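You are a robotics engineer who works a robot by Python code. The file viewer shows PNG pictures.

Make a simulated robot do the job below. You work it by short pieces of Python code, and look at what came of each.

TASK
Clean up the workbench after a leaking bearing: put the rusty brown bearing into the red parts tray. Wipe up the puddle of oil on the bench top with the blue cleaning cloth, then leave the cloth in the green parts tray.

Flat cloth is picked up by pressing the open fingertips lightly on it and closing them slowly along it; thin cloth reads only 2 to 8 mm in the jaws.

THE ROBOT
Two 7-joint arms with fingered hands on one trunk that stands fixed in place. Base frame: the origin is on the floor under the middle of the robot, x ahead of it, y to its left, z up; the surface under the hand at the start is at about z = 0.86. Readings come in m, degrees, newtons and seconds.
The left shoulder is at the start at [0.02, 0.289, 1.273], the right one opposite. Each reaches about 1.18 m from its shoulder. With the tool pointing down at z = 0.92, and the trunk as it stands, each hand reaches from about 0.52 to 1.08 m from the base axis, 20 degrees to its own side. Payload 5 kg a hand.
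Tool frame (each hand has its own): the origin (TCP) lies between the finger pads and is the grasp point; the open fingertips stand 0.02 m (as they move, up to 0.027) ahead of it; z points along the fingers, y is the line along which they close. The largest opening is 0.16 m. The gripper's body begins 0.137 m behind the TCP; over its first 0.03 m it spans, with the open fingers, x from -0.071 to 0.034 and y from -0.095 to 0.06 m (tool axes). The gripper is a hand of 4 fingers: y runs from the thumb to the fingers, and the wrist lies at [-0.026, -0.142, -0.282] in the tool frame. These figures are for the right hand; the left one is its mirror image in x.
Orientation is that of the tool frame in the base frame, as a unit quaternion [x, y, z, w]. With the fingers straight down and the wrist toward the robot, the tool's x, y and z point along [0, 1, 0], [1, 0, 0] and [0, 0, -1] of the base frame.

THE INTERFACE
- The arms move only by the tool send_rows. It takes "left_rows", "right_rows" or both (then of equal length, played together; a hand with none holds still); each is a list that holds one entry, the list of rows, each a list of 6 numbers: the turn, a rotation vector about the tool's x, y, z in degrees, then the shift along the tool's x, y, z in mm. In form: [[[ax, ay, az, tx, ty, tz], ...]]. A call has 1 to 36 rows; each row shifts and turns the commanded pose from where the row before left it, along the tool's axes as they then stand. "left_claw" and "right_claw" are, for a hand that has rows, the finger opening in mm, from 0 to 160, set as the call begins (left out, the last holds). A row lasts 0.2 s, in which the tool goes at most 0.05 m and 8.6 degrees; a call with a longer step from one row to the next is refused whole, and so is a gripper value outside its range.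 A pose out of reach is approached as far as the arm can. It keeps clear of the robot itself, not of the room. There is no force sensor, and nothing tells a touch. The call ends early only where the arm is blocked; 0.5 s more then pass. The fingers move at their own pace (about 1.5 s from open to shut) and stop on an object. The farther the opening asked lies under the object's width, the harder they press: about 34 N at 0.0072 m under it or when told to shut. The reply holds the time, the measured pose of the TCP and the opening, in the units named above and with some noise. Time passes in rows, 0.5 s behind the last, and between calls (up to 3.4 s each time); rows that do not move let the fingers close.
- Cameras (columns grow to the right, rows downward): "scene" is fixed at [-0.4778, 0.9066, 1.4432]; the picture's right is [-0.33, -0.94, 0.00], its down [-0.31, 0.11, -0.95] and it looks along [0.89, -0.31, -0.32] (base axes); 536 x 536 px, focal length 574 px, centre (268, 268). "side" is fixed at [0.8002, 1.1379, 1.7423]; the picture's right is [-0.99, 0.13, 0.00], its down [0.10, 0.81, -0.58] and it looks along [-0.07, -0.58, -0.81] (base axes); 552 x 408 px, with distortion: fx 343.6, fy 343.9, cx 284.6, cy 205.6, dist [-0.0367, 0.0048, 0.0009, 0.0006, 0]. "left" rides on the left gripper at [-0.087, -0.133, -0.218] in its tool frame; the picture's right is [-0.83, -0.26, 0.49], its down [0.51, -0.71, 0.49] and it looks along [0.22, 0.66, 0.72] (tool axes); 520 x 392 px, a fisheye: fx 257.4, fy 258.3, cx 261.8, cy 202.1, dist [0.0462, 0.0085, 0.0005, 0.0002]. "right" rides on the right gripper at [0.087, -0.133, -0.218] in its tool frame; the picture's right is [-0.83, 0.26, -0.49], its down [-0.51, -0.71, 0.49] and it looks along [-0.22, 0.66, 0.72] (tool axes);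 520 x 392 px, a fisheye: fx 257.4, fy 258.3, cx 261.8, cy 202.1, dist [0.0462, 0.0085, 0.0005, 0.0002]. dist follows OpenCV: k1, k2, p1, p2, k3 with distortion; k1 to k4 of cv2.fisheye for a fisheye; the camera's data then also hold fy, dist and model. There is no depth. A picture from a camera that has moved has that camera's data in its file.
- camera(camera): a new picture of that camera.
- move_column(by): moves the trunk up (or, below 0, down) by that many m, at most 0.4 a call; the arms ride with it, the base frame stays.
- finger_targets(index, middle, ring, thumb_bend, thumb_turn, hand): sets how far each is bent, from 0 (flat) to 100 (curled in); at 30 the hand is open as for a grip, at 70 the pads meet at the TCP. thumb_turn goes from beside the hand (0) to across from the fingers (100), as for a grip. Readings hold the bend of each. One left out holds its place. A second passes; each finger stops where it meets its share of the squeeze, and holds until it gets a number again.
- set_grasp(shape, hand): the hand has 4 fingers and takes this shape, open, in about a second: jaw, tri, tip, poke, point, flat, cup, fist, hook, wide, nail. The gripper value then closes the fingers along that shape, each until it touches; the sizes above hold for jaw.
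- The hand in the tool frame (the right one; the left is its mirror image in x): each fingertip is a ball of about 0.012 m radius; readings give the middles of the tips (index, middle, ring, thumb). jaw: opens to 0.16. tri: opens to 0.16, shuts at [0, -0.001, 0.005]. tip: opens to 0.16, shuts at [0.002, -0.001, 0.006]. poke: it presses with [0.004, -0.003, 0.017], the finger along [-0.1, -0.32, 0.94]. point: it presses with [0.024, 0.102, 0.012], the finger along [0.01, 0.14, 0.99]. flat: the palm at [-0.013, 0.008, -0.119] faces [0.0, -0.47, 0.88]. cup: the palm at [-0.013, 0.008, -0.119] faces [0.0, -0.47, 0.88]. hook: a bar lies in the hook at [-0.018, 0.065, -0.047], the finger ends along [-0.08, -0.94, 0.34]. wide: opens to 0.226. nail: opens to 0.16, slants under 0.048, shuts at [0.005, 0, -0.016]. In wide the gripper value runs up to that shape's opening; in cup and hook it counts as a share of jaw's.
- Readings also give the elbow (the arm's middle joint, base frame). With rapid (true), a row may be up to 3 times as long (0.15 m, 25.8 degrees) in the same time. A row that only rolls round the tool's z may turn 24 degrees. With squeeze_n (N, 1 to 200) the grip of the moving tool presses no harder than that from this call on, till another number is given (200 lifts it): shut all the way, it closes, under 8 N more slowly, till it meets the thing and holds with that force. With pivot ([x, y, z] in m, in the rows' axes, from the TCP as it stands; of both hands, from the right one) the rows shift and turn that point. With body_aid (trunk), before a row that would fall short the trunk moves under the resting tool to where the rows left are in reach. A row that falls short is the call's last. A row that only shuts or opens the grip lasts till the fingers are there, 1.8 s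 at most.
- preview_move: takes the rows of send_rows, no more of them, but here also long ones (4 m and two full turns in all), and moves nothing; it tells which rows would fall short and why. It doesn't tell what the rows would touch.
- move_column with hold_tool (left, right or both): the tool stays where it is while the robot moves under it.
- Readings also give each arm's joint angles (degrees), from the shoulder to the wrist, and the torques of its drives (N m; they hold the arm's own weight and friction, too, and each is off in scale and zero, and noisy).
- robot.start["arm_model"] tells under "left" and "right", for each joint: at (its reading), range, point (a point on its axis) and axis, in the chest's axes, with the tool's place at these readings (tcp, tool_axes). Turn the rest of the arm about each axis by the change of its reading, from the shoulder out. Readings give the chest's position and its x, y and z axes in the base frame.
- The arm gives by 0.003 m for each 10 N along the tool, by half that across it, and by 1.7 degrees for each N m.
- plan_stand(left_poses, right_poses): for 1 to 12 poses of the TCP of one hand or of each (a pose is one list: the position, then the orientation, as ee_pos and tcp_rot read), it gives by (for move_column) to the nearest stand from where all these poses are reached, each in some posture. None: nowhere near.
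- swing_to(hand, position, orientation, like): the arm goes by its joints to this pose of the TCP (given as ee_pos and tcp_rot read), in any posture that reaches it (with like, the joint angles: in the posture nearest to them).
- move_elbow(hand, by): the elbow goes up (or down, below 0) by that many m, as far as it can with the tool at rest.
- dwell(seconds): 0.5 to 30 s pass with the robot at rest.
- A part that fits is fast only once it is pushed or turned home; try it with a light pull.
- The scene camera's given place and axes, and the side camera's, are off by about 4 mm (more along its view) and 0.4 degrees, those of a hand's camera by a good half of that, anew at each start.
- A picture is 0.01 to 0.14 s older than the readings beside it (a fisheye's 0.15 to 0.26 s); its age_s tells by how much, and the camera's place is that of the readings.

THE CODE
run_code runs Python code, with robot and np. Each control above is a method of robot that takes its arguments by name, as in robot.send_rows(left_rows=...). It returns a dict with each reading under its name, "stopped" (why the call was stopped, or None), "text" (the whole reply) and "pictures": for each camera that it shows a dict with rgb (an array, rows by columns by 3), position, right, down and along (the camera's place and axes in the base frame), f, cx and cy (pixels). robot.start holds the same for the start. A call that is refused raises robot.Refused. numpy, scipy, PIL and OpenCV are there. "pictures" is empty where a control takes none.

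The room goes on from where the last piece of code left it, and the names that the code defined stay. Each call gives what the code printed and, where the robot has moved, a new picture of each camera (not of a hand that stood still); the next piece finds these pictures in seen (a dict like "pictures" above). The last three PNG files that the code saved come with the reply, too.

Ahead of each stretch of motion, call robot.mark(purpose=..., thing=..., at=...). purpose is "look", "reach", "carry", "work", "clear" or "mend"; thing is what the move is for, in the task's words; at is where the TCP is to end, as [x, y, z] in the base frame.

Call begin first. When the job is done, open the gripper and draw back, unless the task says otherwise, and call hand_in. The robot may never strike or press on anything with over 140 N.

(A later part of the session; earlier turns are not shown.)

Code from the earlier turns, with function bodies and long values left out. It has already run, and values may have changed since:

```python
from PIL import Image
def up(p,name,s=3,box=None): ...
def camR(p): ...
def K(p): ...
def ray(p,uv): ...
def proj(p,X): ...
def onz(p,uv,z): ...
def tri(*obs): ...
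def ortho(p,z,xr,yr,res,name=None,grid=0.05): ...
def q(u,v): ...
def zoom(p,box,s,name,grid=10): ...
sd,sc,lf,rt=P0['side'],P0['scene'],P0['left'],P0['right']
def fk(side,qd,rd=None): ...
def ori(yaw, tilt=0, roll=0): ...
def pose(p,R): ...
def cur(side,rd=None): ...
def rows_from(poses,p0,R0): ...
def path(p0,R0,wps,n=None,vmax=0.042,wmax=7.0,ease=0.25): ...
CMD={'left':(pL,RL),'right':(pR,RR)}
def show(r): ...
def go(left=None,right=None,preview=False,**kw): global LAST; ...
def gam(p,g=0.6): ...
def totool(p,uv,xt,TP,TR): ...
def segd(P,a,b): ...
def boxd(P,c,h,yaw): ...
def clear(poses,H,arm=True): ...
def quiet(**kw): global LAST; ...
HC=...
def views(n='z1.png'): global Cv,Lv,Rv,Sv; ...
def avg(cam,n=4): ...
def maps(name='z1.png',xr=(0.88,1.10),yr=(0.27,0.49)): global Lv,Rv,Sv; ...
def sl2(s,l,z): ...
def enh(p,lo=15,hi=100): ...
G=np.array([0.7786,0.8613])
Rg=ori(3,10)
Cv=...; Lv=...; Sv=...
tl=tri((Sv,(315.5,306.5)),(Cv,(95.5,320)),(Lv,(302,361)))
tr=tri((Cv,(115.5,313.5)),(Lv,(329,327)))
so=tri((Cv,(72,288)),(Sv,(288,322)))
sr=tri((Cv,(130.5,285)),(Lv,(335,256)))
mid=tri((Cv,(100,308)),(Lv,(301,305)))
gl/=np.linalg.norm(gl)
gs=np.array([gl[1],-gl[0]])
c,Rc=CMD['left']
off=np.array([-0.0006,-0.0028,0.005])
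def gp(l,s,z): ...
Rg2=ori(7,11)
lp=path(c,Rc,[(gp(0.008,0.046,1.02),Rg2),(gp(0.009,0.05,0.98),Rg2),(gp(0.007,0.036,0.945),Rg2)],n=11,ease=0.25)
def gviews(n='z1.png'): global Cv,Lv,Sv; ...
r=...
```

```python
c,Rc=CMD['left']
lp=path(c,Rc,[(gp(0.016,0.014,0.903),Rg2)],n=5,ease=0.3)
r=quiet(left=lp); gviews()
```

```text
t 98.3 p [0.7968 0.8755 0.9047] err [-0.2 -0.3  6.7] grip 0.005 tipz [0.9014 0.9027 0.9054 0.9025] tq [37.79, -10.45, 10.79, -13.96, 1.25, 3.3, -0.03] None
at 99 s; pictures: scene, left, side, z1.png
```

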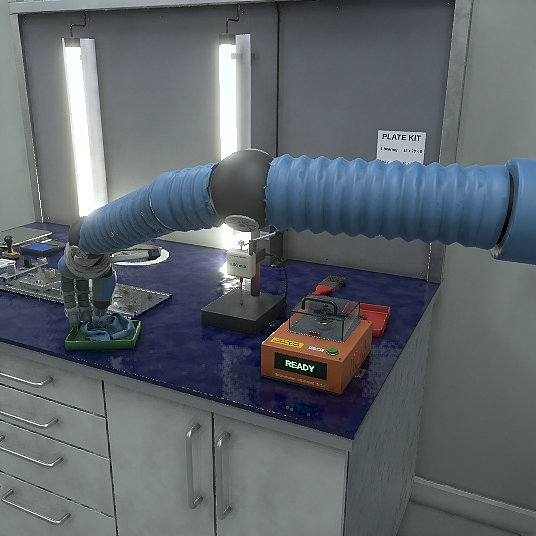

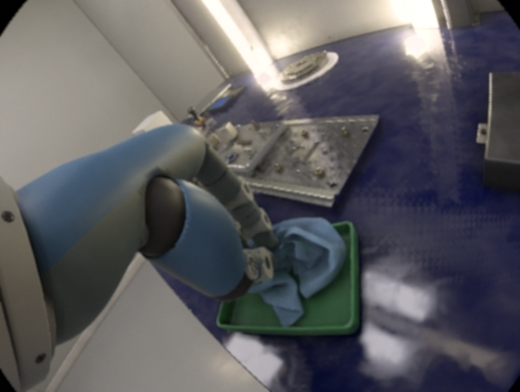

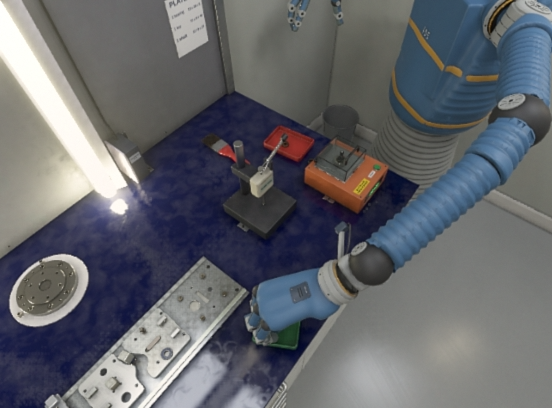

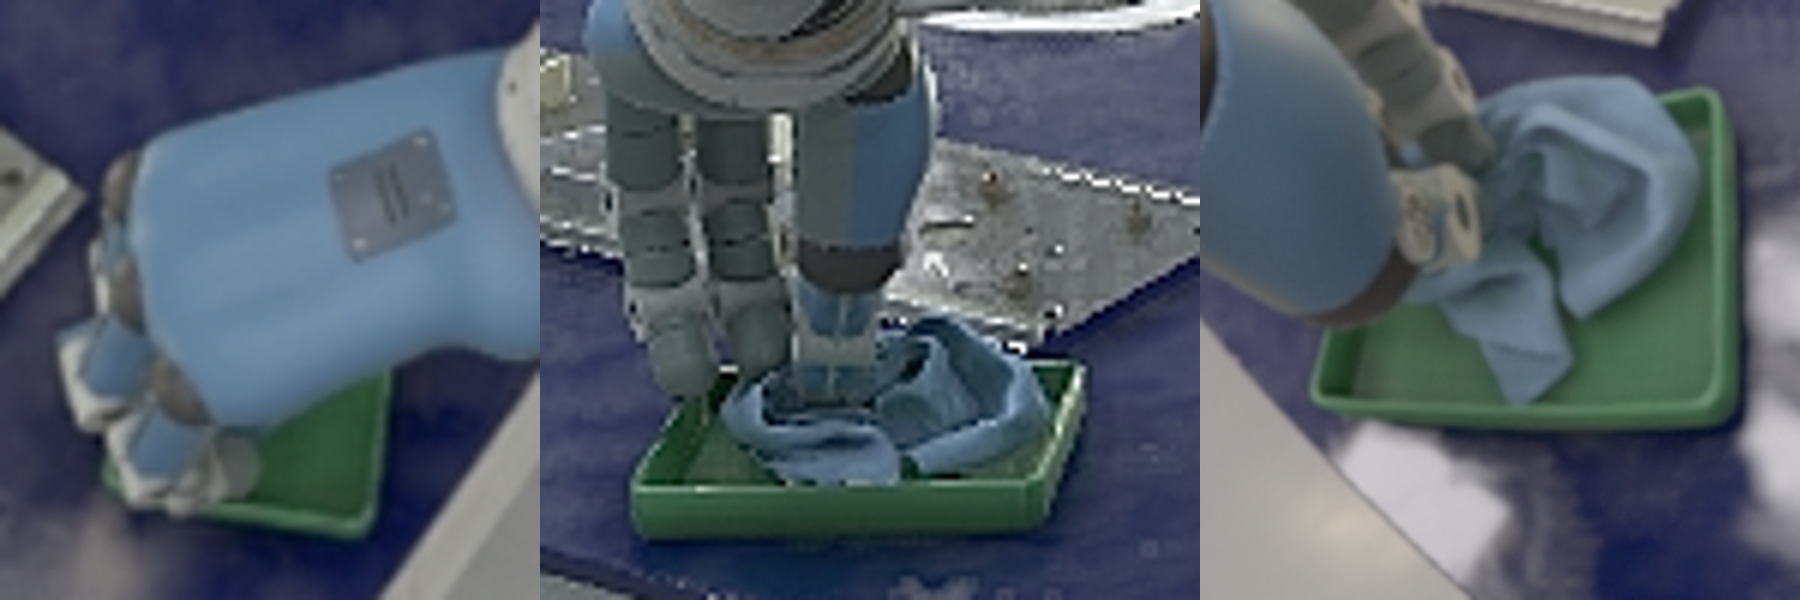

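```python
c,Rc=CMD['left']
robot.mark(purpose='clear',thing='blue cleaning cloth',at=[0.62,0.72,1.08])
r=quiet(left=[(c,Rc)],left_claw=55)
lp=path(c,Rc,[(c+[-0.004,-0.002,0.065],Rc)],n=4,ease=0.3)
gviews()
```

```text
t 99.9 p [0.7966 0.873  0.9027] err [-0.4 -2.8  4.7] grip 0.0542 tipz [0.9036 0.9044 0.9093 0.8904] tq [38.41, -11.64, 10.68, -13.64, 1.19, 3.5, 0.12] None
at 100 s; pictures: scene, left, side, z1.png
```

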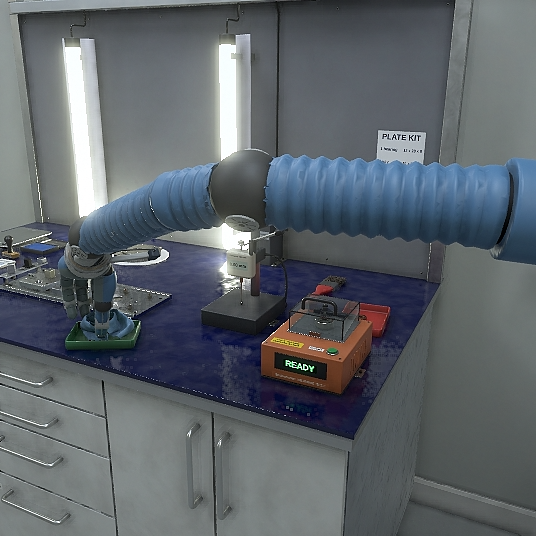

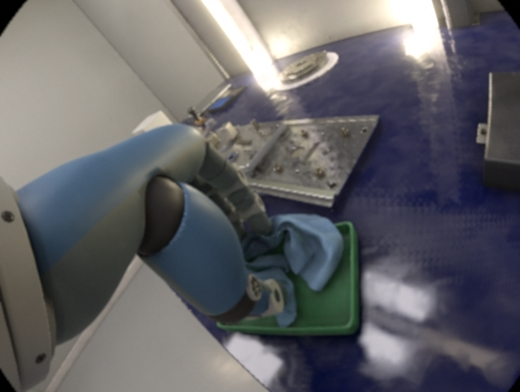

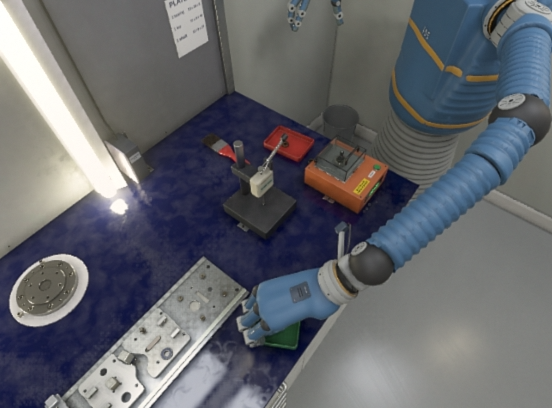

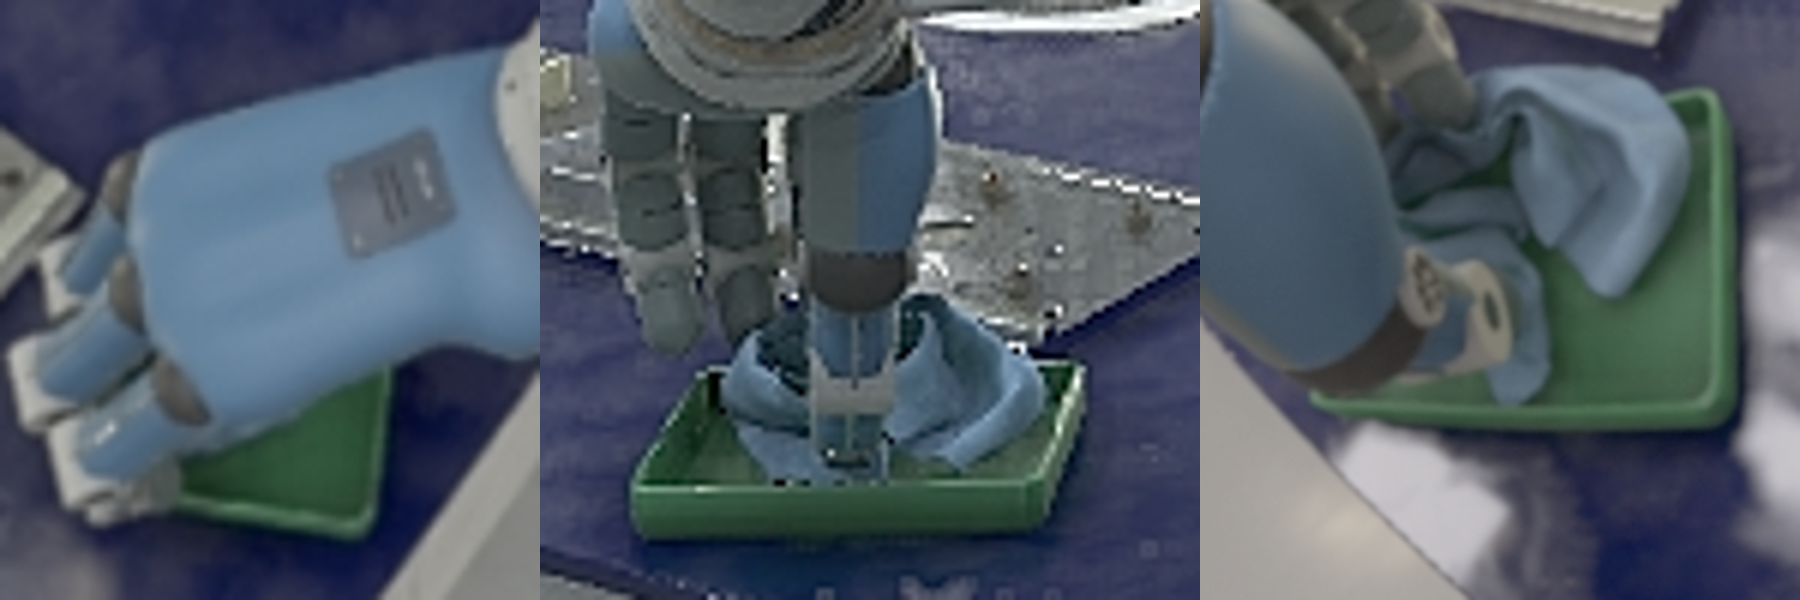

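```python
c,Rc=CMD['left']
def d3(s,z): return c+np.r_[s*gs,z]
lp=path(c,Rc,[(d3(-0.008,0.009),Rc),(d3(-0.036,0.014),Rc),(d3(-0.055,0.07),Rc)],n=8,ease=0.25)
r=quiet(left=lp); gviews()
```

```text
t 102.0 p [0.7442 0.8881 0.9736] err [ 0.2 -2.4  5.6] grip 0.0542 tipz [0.9745 0.9753 0.9802 0.9613] tq [33.7, -29.5, 13.27, -11.39, 1.09, 4.16, 0.01] None
at 102 s; pictures: scene, left, side, z1.png
```

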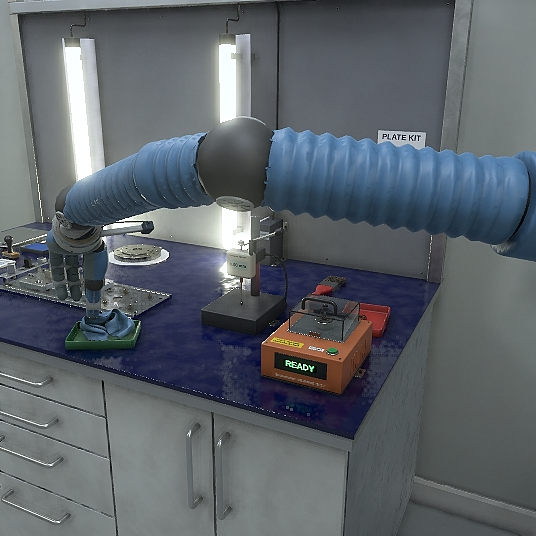

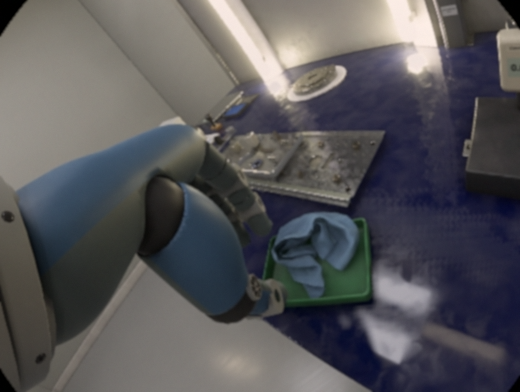

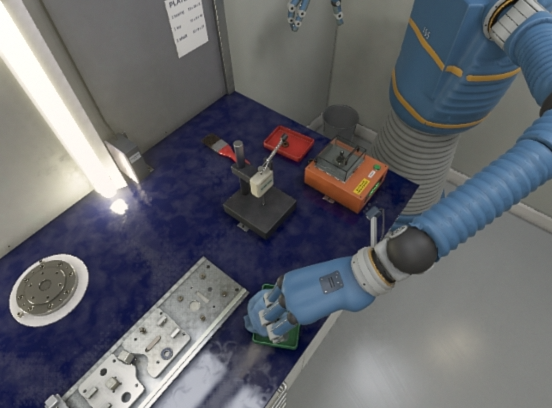

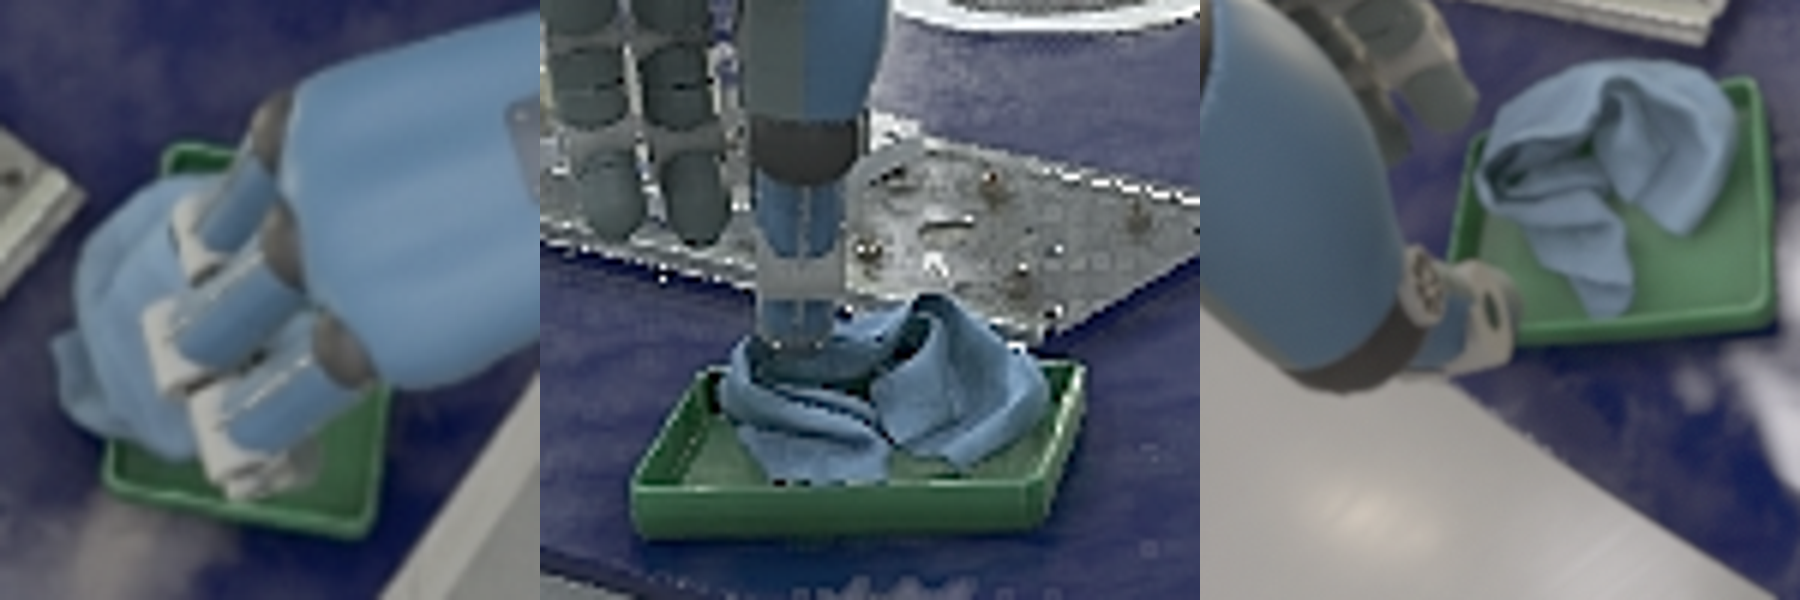

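```python
Sv=avg('side',6); Lv=avg('left',4); Cv=avg('scene',4)
zoom(gam(Sv,0.7),(230,270,320,360),11,'z1.png',10)
zoom(gam(Lv,0.7),(250,195,390,320),8,'z2.png',10)
Image.fromarray(np.hstack([ortho(gam(p,0.7),0.885,(0.68,0.92),(0.74,0.98),0.0004,None,grid=0.02) for p in (Sv,Lv)])).save('z3.png')
```

```text
at 102 s; pictures: z1.png, z2.png, z3.png
```

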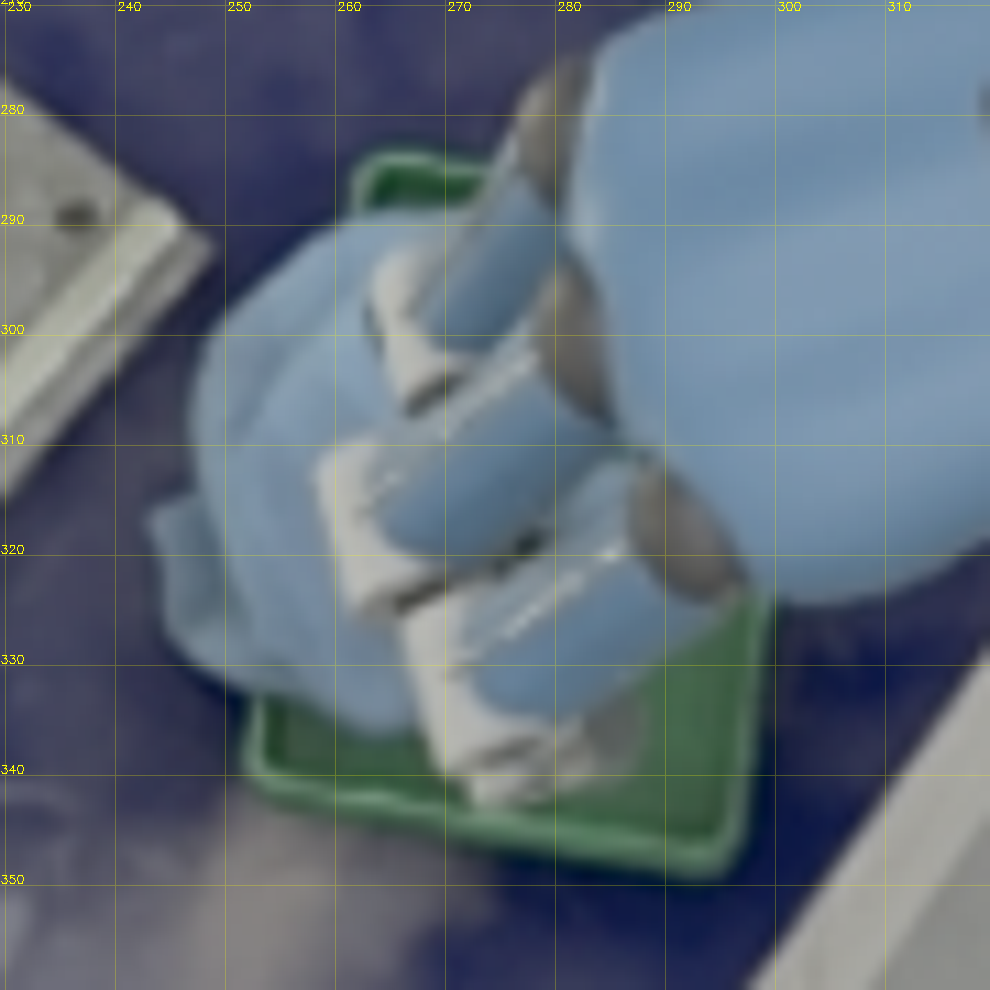

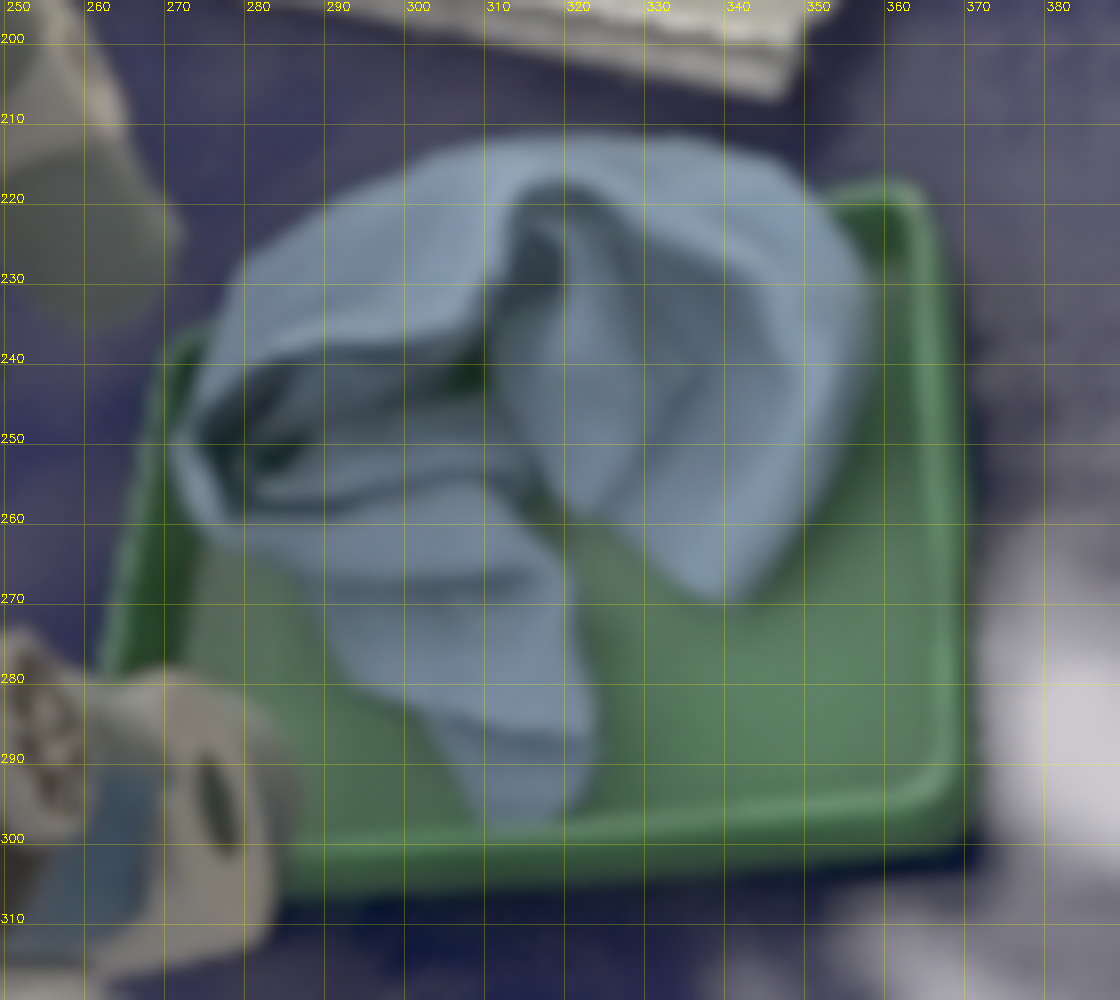

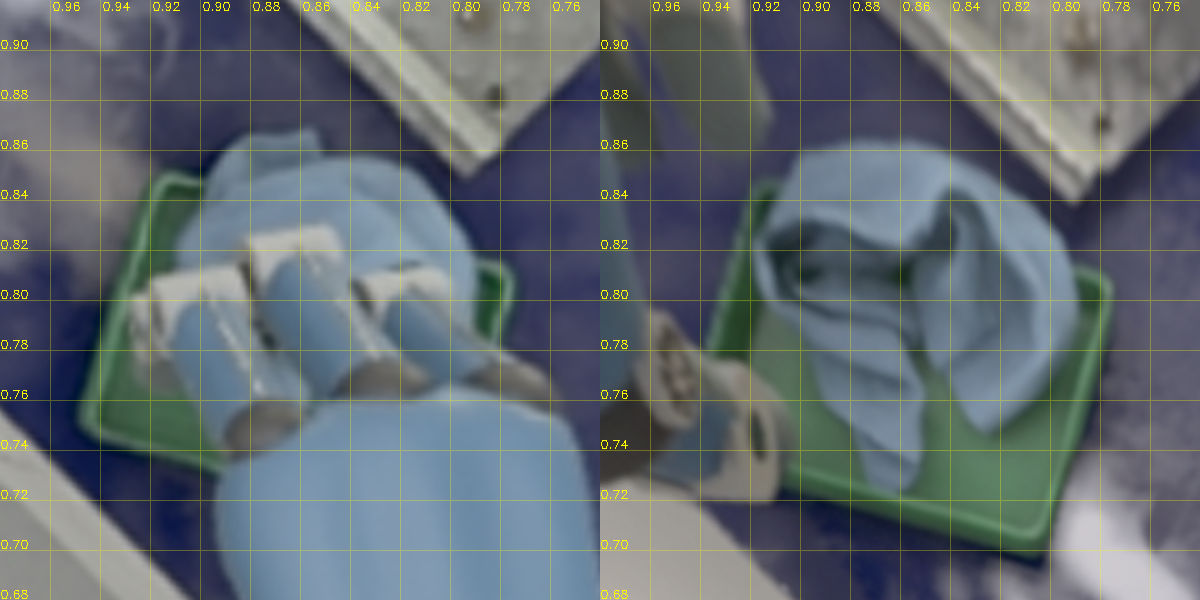

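```python
c,Rc=CMD['left']
Rt=ori(5,0)
off=np.array([0.0,-0.0025,0.005])
mid_t=np.array([0.886,0.853,0.899])
T0=mid_t-Rt.apply([0.0195,0.082,0.006])
print(T0, T0+Rt.apply([[-0.011,0.081,0.006],[0.048,0.083,0.0],[0,-0.082,0.004]]))
lp=path(c,Rc,[(T0-off+[-0.004,0.003,0.05],Rt),(T0-off,Rt)],n=9,ease=0.25)
robot.mark(purpose='mend',thing='blue cleaning cloth',at=list(map(float,T0)))
r=go(left=lp,preview=True)
if 'short' not in r['text']:
    r=quiet(left=lp,left_claw=140); gviews()
    p,R=cur('left'); print(p+R.apply(r['left_fingertips']))
```

```text
[0.806  0.8264 0.905 ] [[0.8877 0.8225 0.899 ]
 [0.8845 0.8815 0.905 ]
 [0.7243 0.8193 0.901 ]]
every row is in reach
left fingertips at the last pose, as now bent (base frame): [[0.847, 0.821, 0.898], [0.844, 0.85, 0.899], [0.842, 0.879, 0.904], [0.765, 0.824, 0.9]]
t 104.1 p [0.8063 0.8254 0.9047] err [ 0.3 -3.5  4.7] grip 0.1423 tipz [0.8973 0.8986 0.9033 0.9   ] tq [42.03, -9.08, 7.83, -15.83, 1.25, 3.49, -0.01] None
[[0.8888 0.8227 0.8973]
 [0.8864 0.8522 0.8986]
 [0.8851 0.881  0.9033]
 [0.7231 0.8182 0.9   ]]
at 104 s; pictures: scene, left, side, z1.png
```

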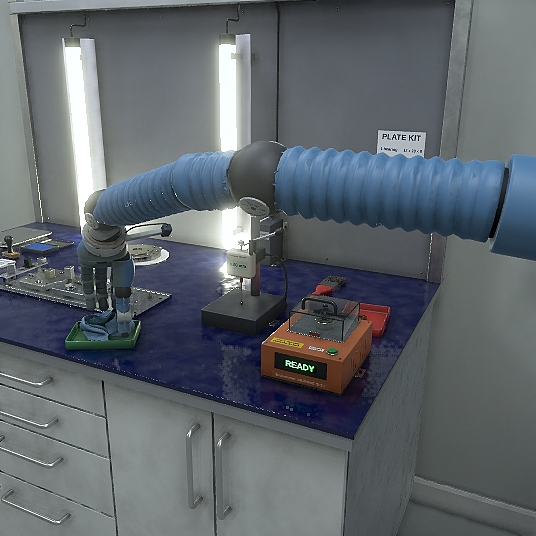

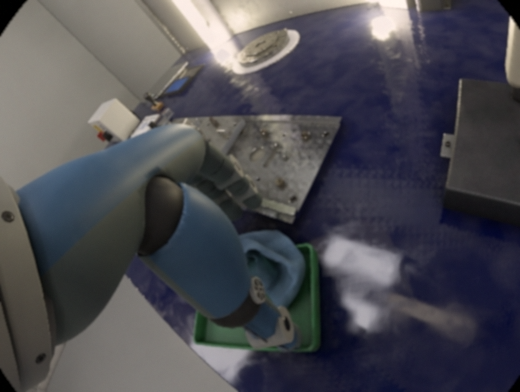

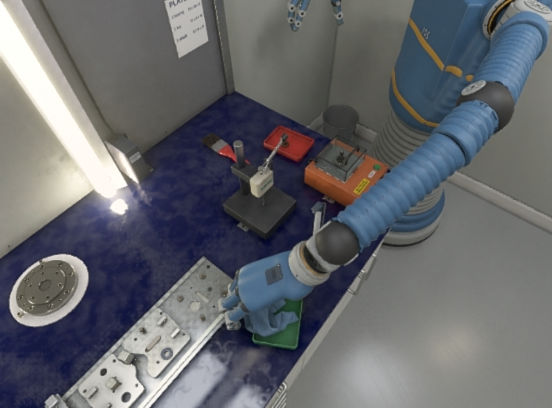

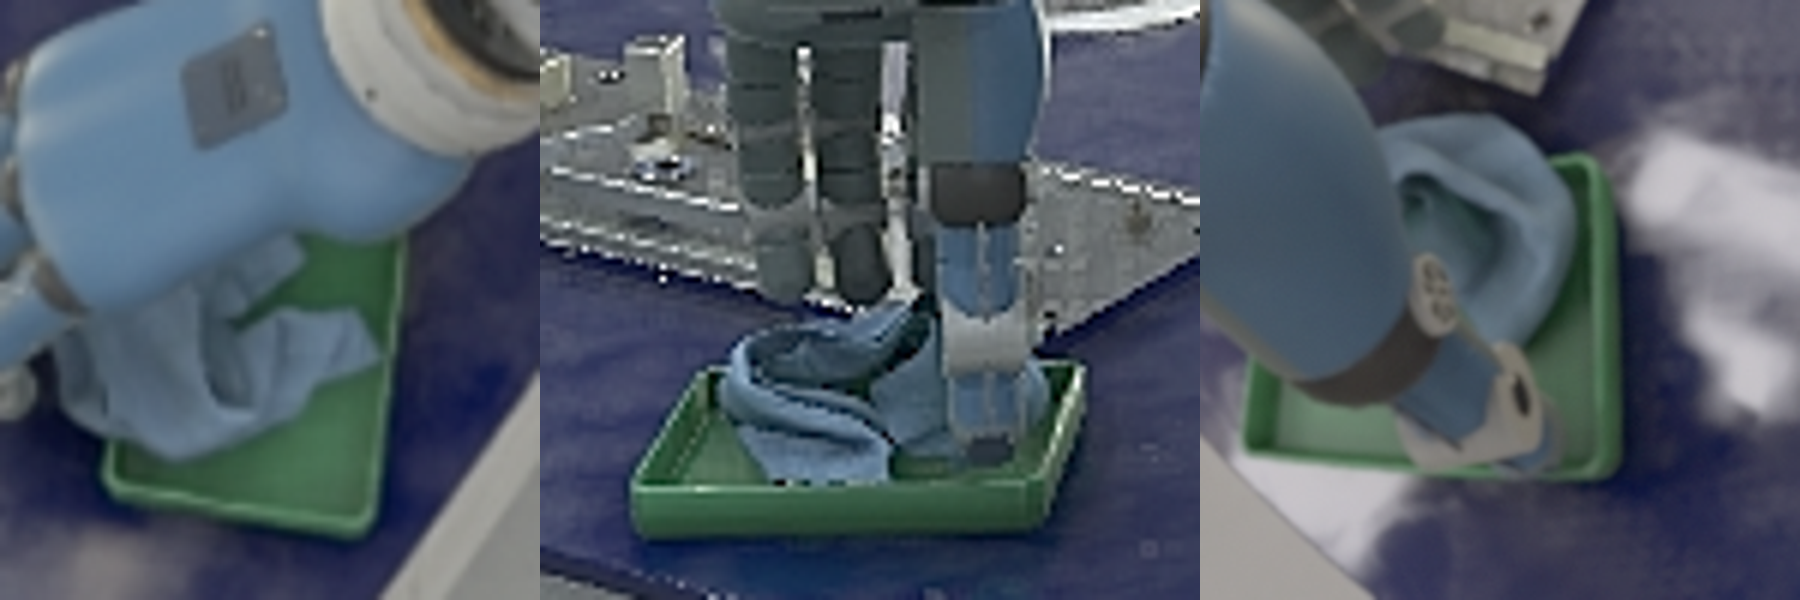

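```python
c,Rc=CMD['left']
e=c+[-0.078,0.012,-0.001]
lp=path(c,Rc,[(e,Rc)],n=9,ease=0.2)
robot.mark(purpose='mend',thing='blue cleaning cloth',at=list(map(float,e+off)))
r=quiet(left=lp); gviews()
zoom(gam(Sv,0.7),(230,270,320,360),11,'z2.png',10)
```

```text
t 106.4 p [0.7284 0.8398 0.9052] err [ 0.4 -1.1  6.2] grip 0.1429 tipz [0.8982 0.8997 0.9044 0.9   ] tq [33.47, -22.99, 10.9, -12.68, 0.65, 2.82, -0.08] None
at 106 s; pictures: scene, left, side, z1.png, z2.png
```

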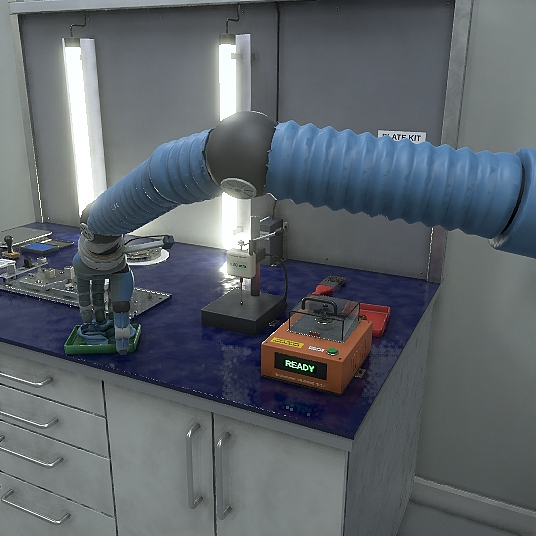

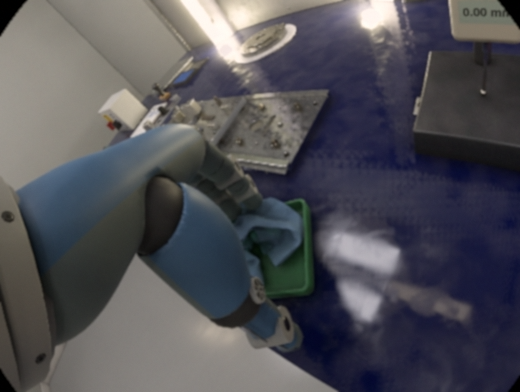

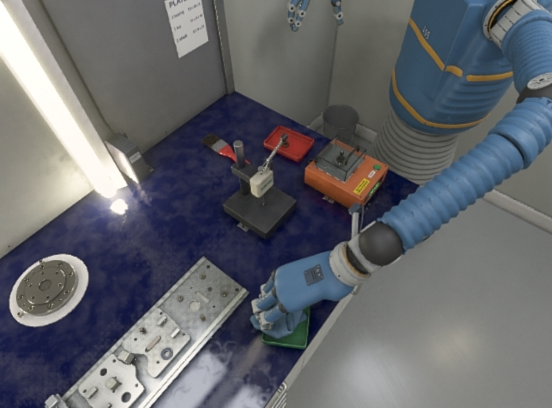

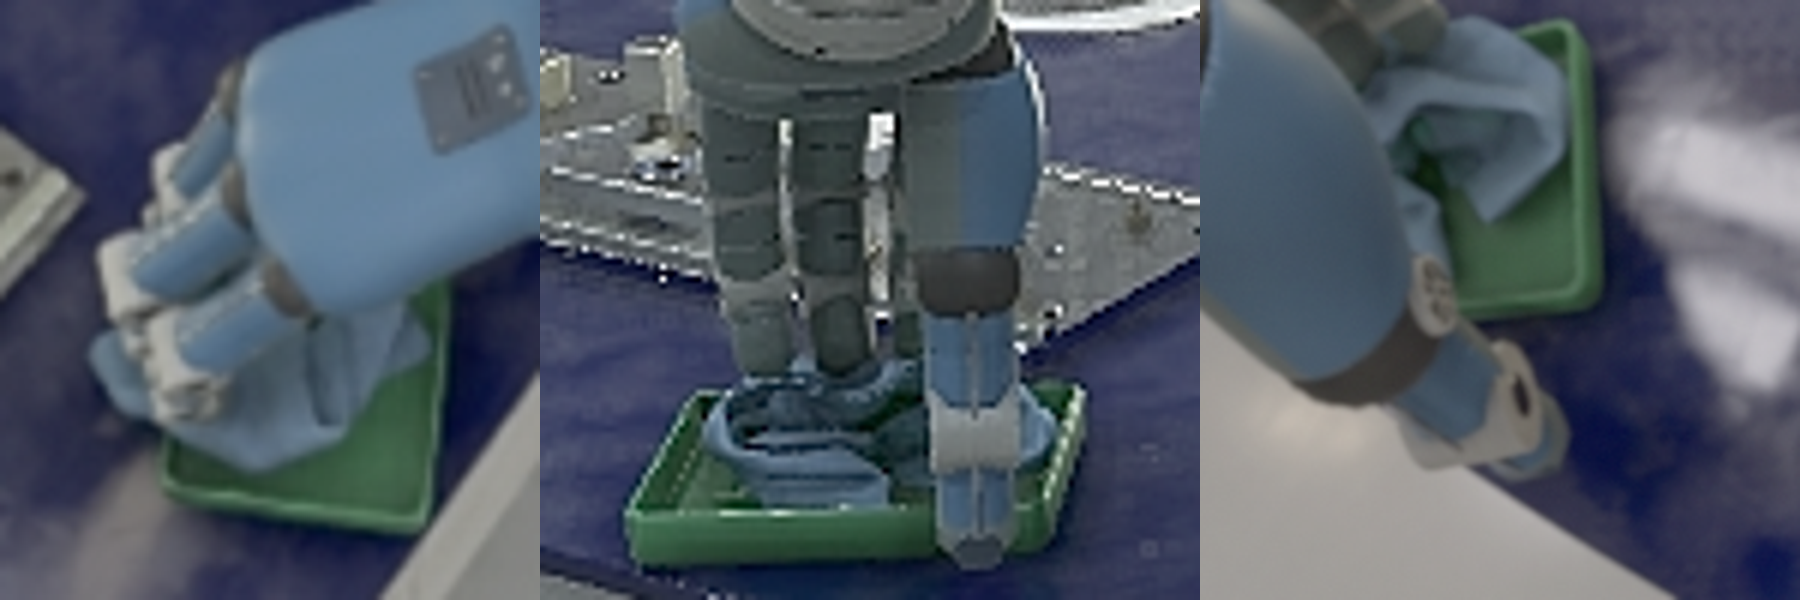

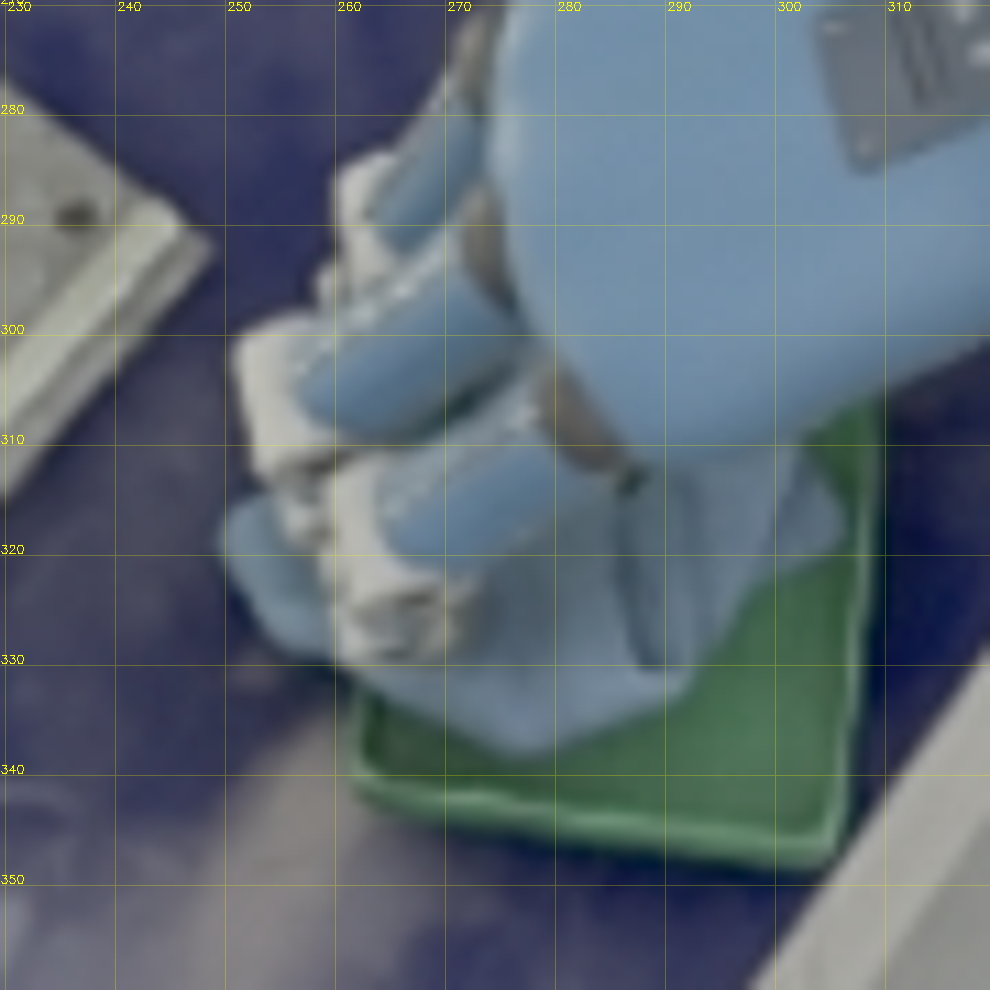

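```python
print('tray corners now',onz(Sv,[(262.5,340.5),(305,346)],0.881),'before',onz(sd,[q(758,1022),q(888,1040)],0.881))
c,Rc=CMD['left']
e=c+[0.025,-0.003,-0.0005]
lp=path(c,Rc,[(e,Rc)],n=4,ease=0.25)
robot.mark(purpose='mend',thing='green parts tray',at=list(map(float,e+off)))
r=quiet(left=lp); gviews()
zoom(gam(Sv,0.7),(230,270,320,360),11,'z2.png',10)
```

```text
tray corners now [[0.8257 0.9182 0.881 ]
 [0.726  0.9439 0.881 ]] before [[0.8501 0.9148 0.881 ]
 [0.7482 0.9418 0.881 ]]
t 108.0 p [0.7528 0.8356 0.9041] err [-0.2 -2.3  5.6] grip 0.1421 tipz [0.8968 0.8986 0.9027 0.8993] tq [37.51, -20.27, 11.02, -15.06, 0.97, 3.68, -0.08] None
at 108 s; pictures: scene, left, side, z1.png, z2.png
```

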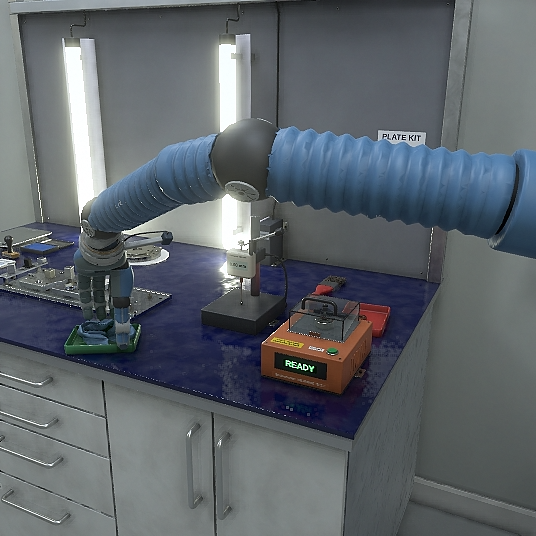

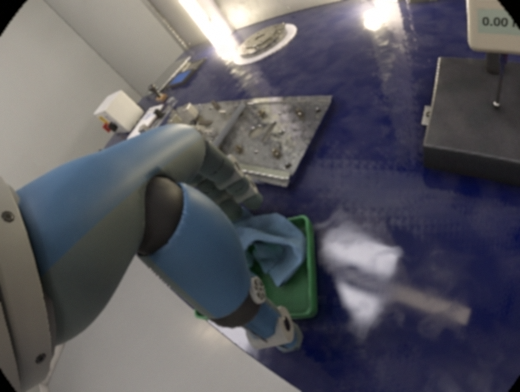

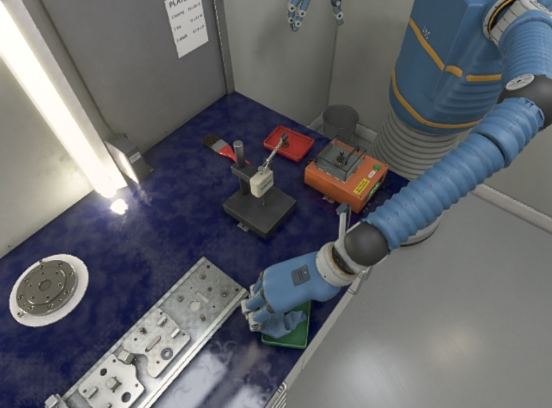

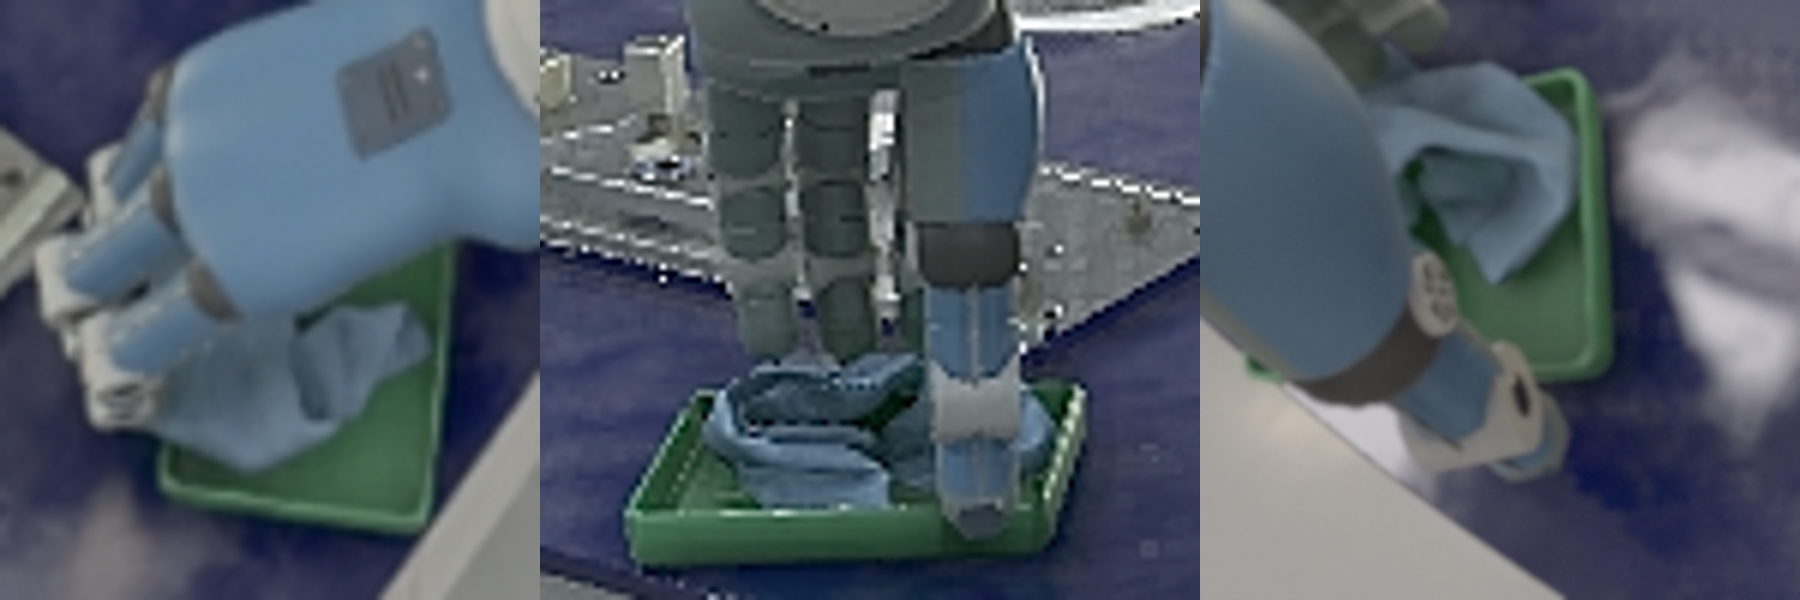

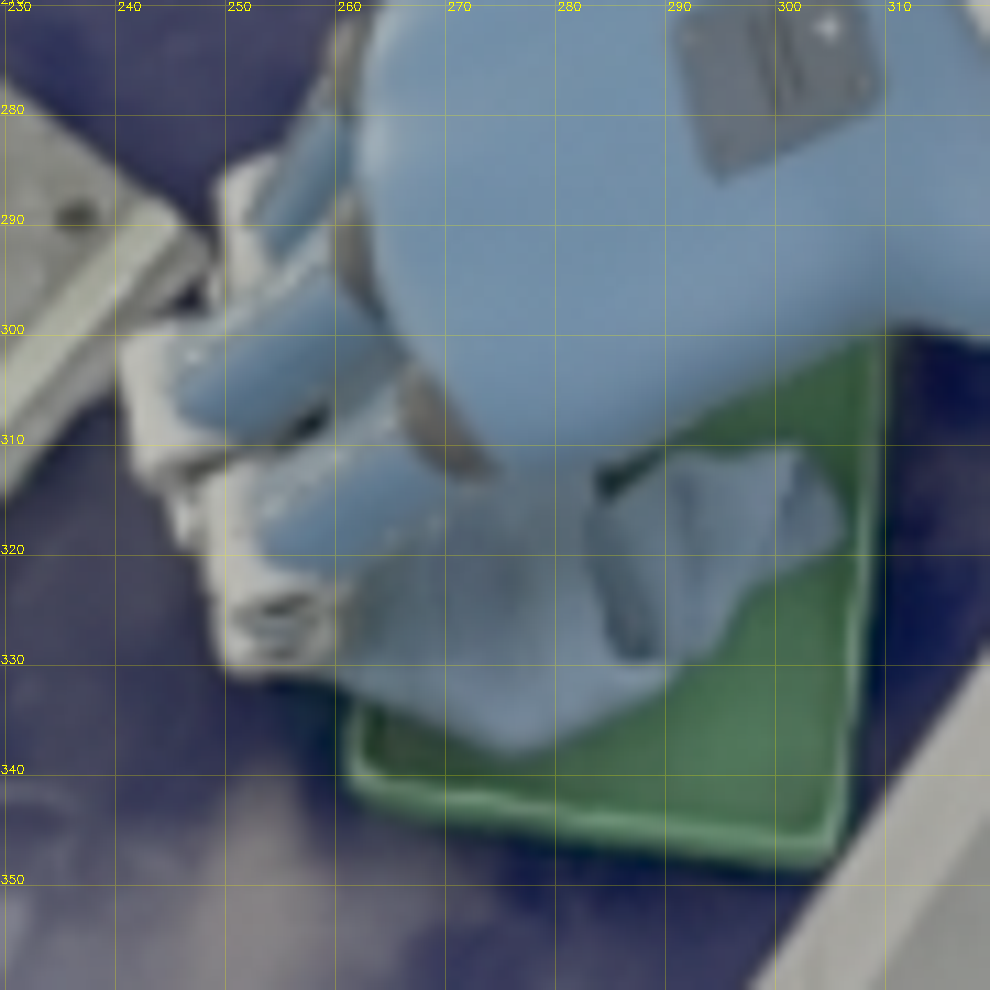

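```python
zoom(gam(Cv,0.8),(55,305,155,365),12,'z1.png',10)
zoom(gam(Lv,0.7),(185,195,335,335),8,'z2.png',10)
```

```text
at 108 s; pictures: z1.png, z2.png
```

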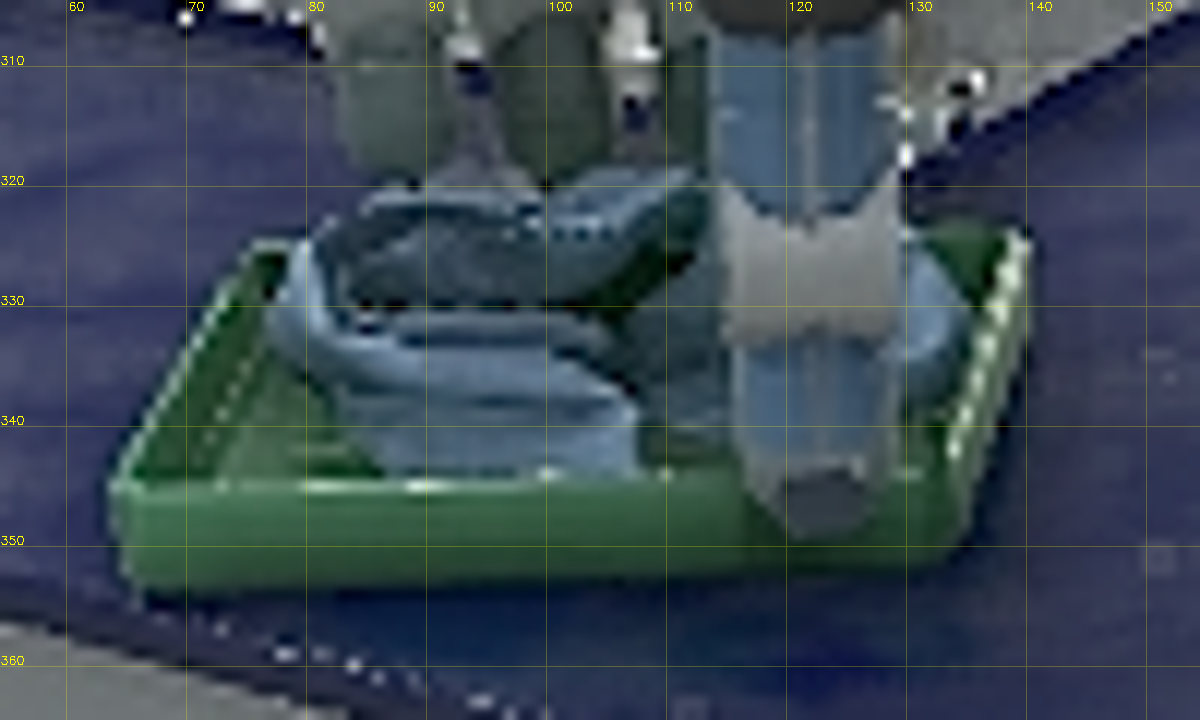

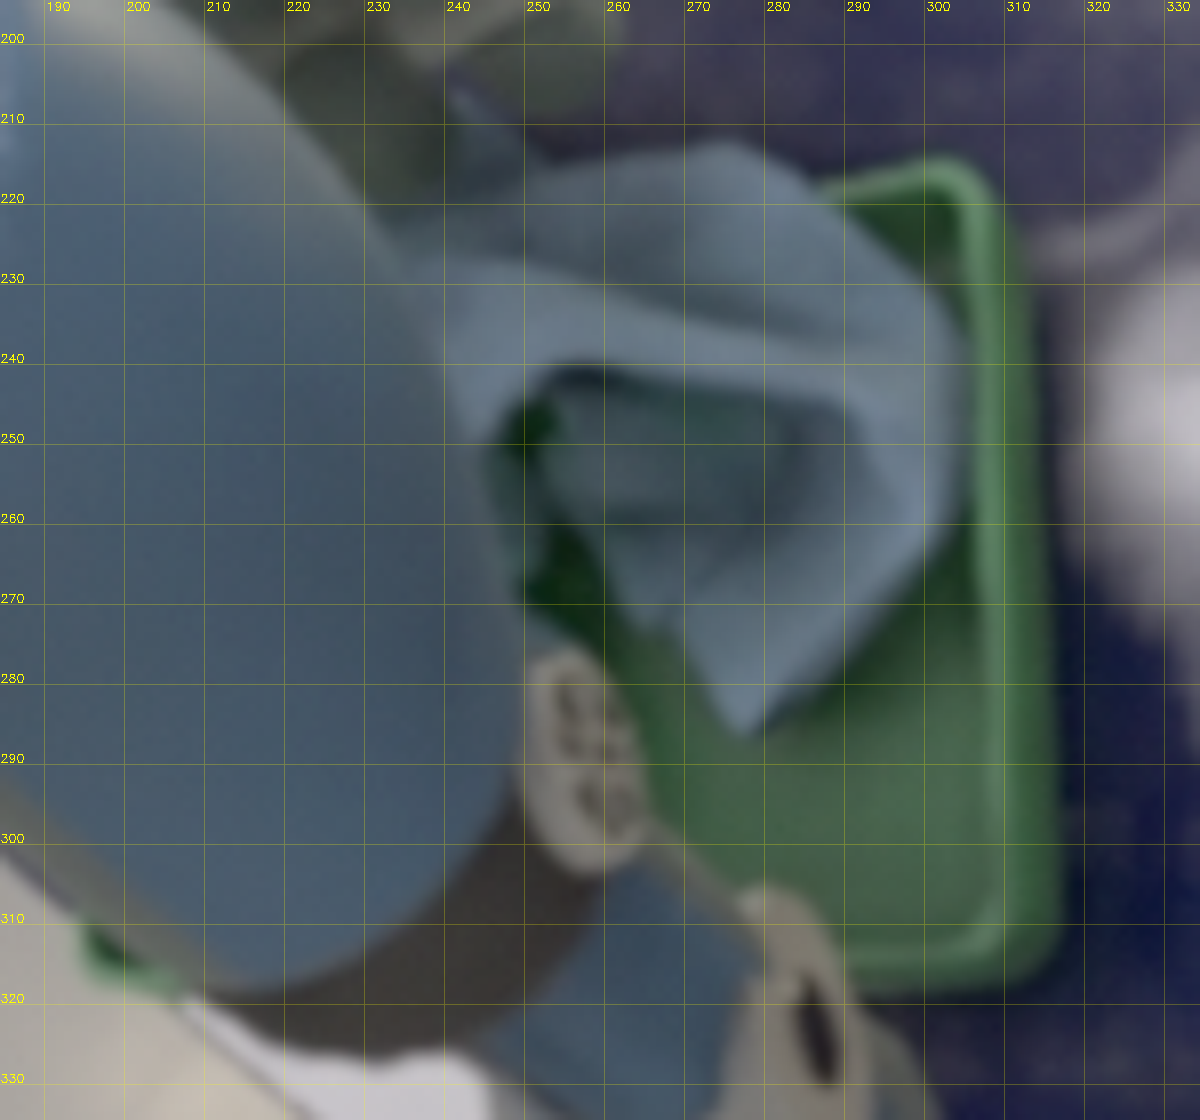

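```python
TC=np.array([tri((Lv,(306,214.5)),(Cv,(139.5,324)))[0],tri((Lv,(309.5,314)),(Cv,(133.5,344)))[0],tri((Cv,(64,344.7)),(Sv,(305,346)))[0],tri((Cv,(76,324.7)),(Sv,(262,340.5)))[0]])
print(TC,TC.mean(0))
c,Rc=CMD['left']
lp=path(c,Rc,[(c+[0,0,0.03],Rc),(c+[-0.04,0.01,0.085],Rc)],n=6,ease=0.3)
robot.mark(purpose='clear',thing='blue cleaning cloth',at=list(map(float,lp[-1][0]+off)))
r=quiet(left=lp); gviews('z3.png')
zoom(gam(Sv,0.7),(230,270,320,360),11,'z1.png',10)
zoom(gam(Lv,0.7),(220,180,380,320),7,'z2.png',10)
```

```text
[[0.795  0.781  0.8769]
 [0.6859 0.8085 0.8804]
 [0.7259 0.9479 0.8843]
 [0.8266 0.921  0.8838]] [0.7583 0.8646 0.8813]
t 109.7 p [0.7125 0.8457 0.9856] err [-0.5 -2.2  2.1] grip 0.1421 tipz [0.9783 0.9801 0.9842 0.9808] tq [33.88, -34.78, 13.41, -12.89, 0.82, 3.97, -0.01] None
at 110 s; pictures: scene, left, side, z3.png, z1.png, z2.png
```

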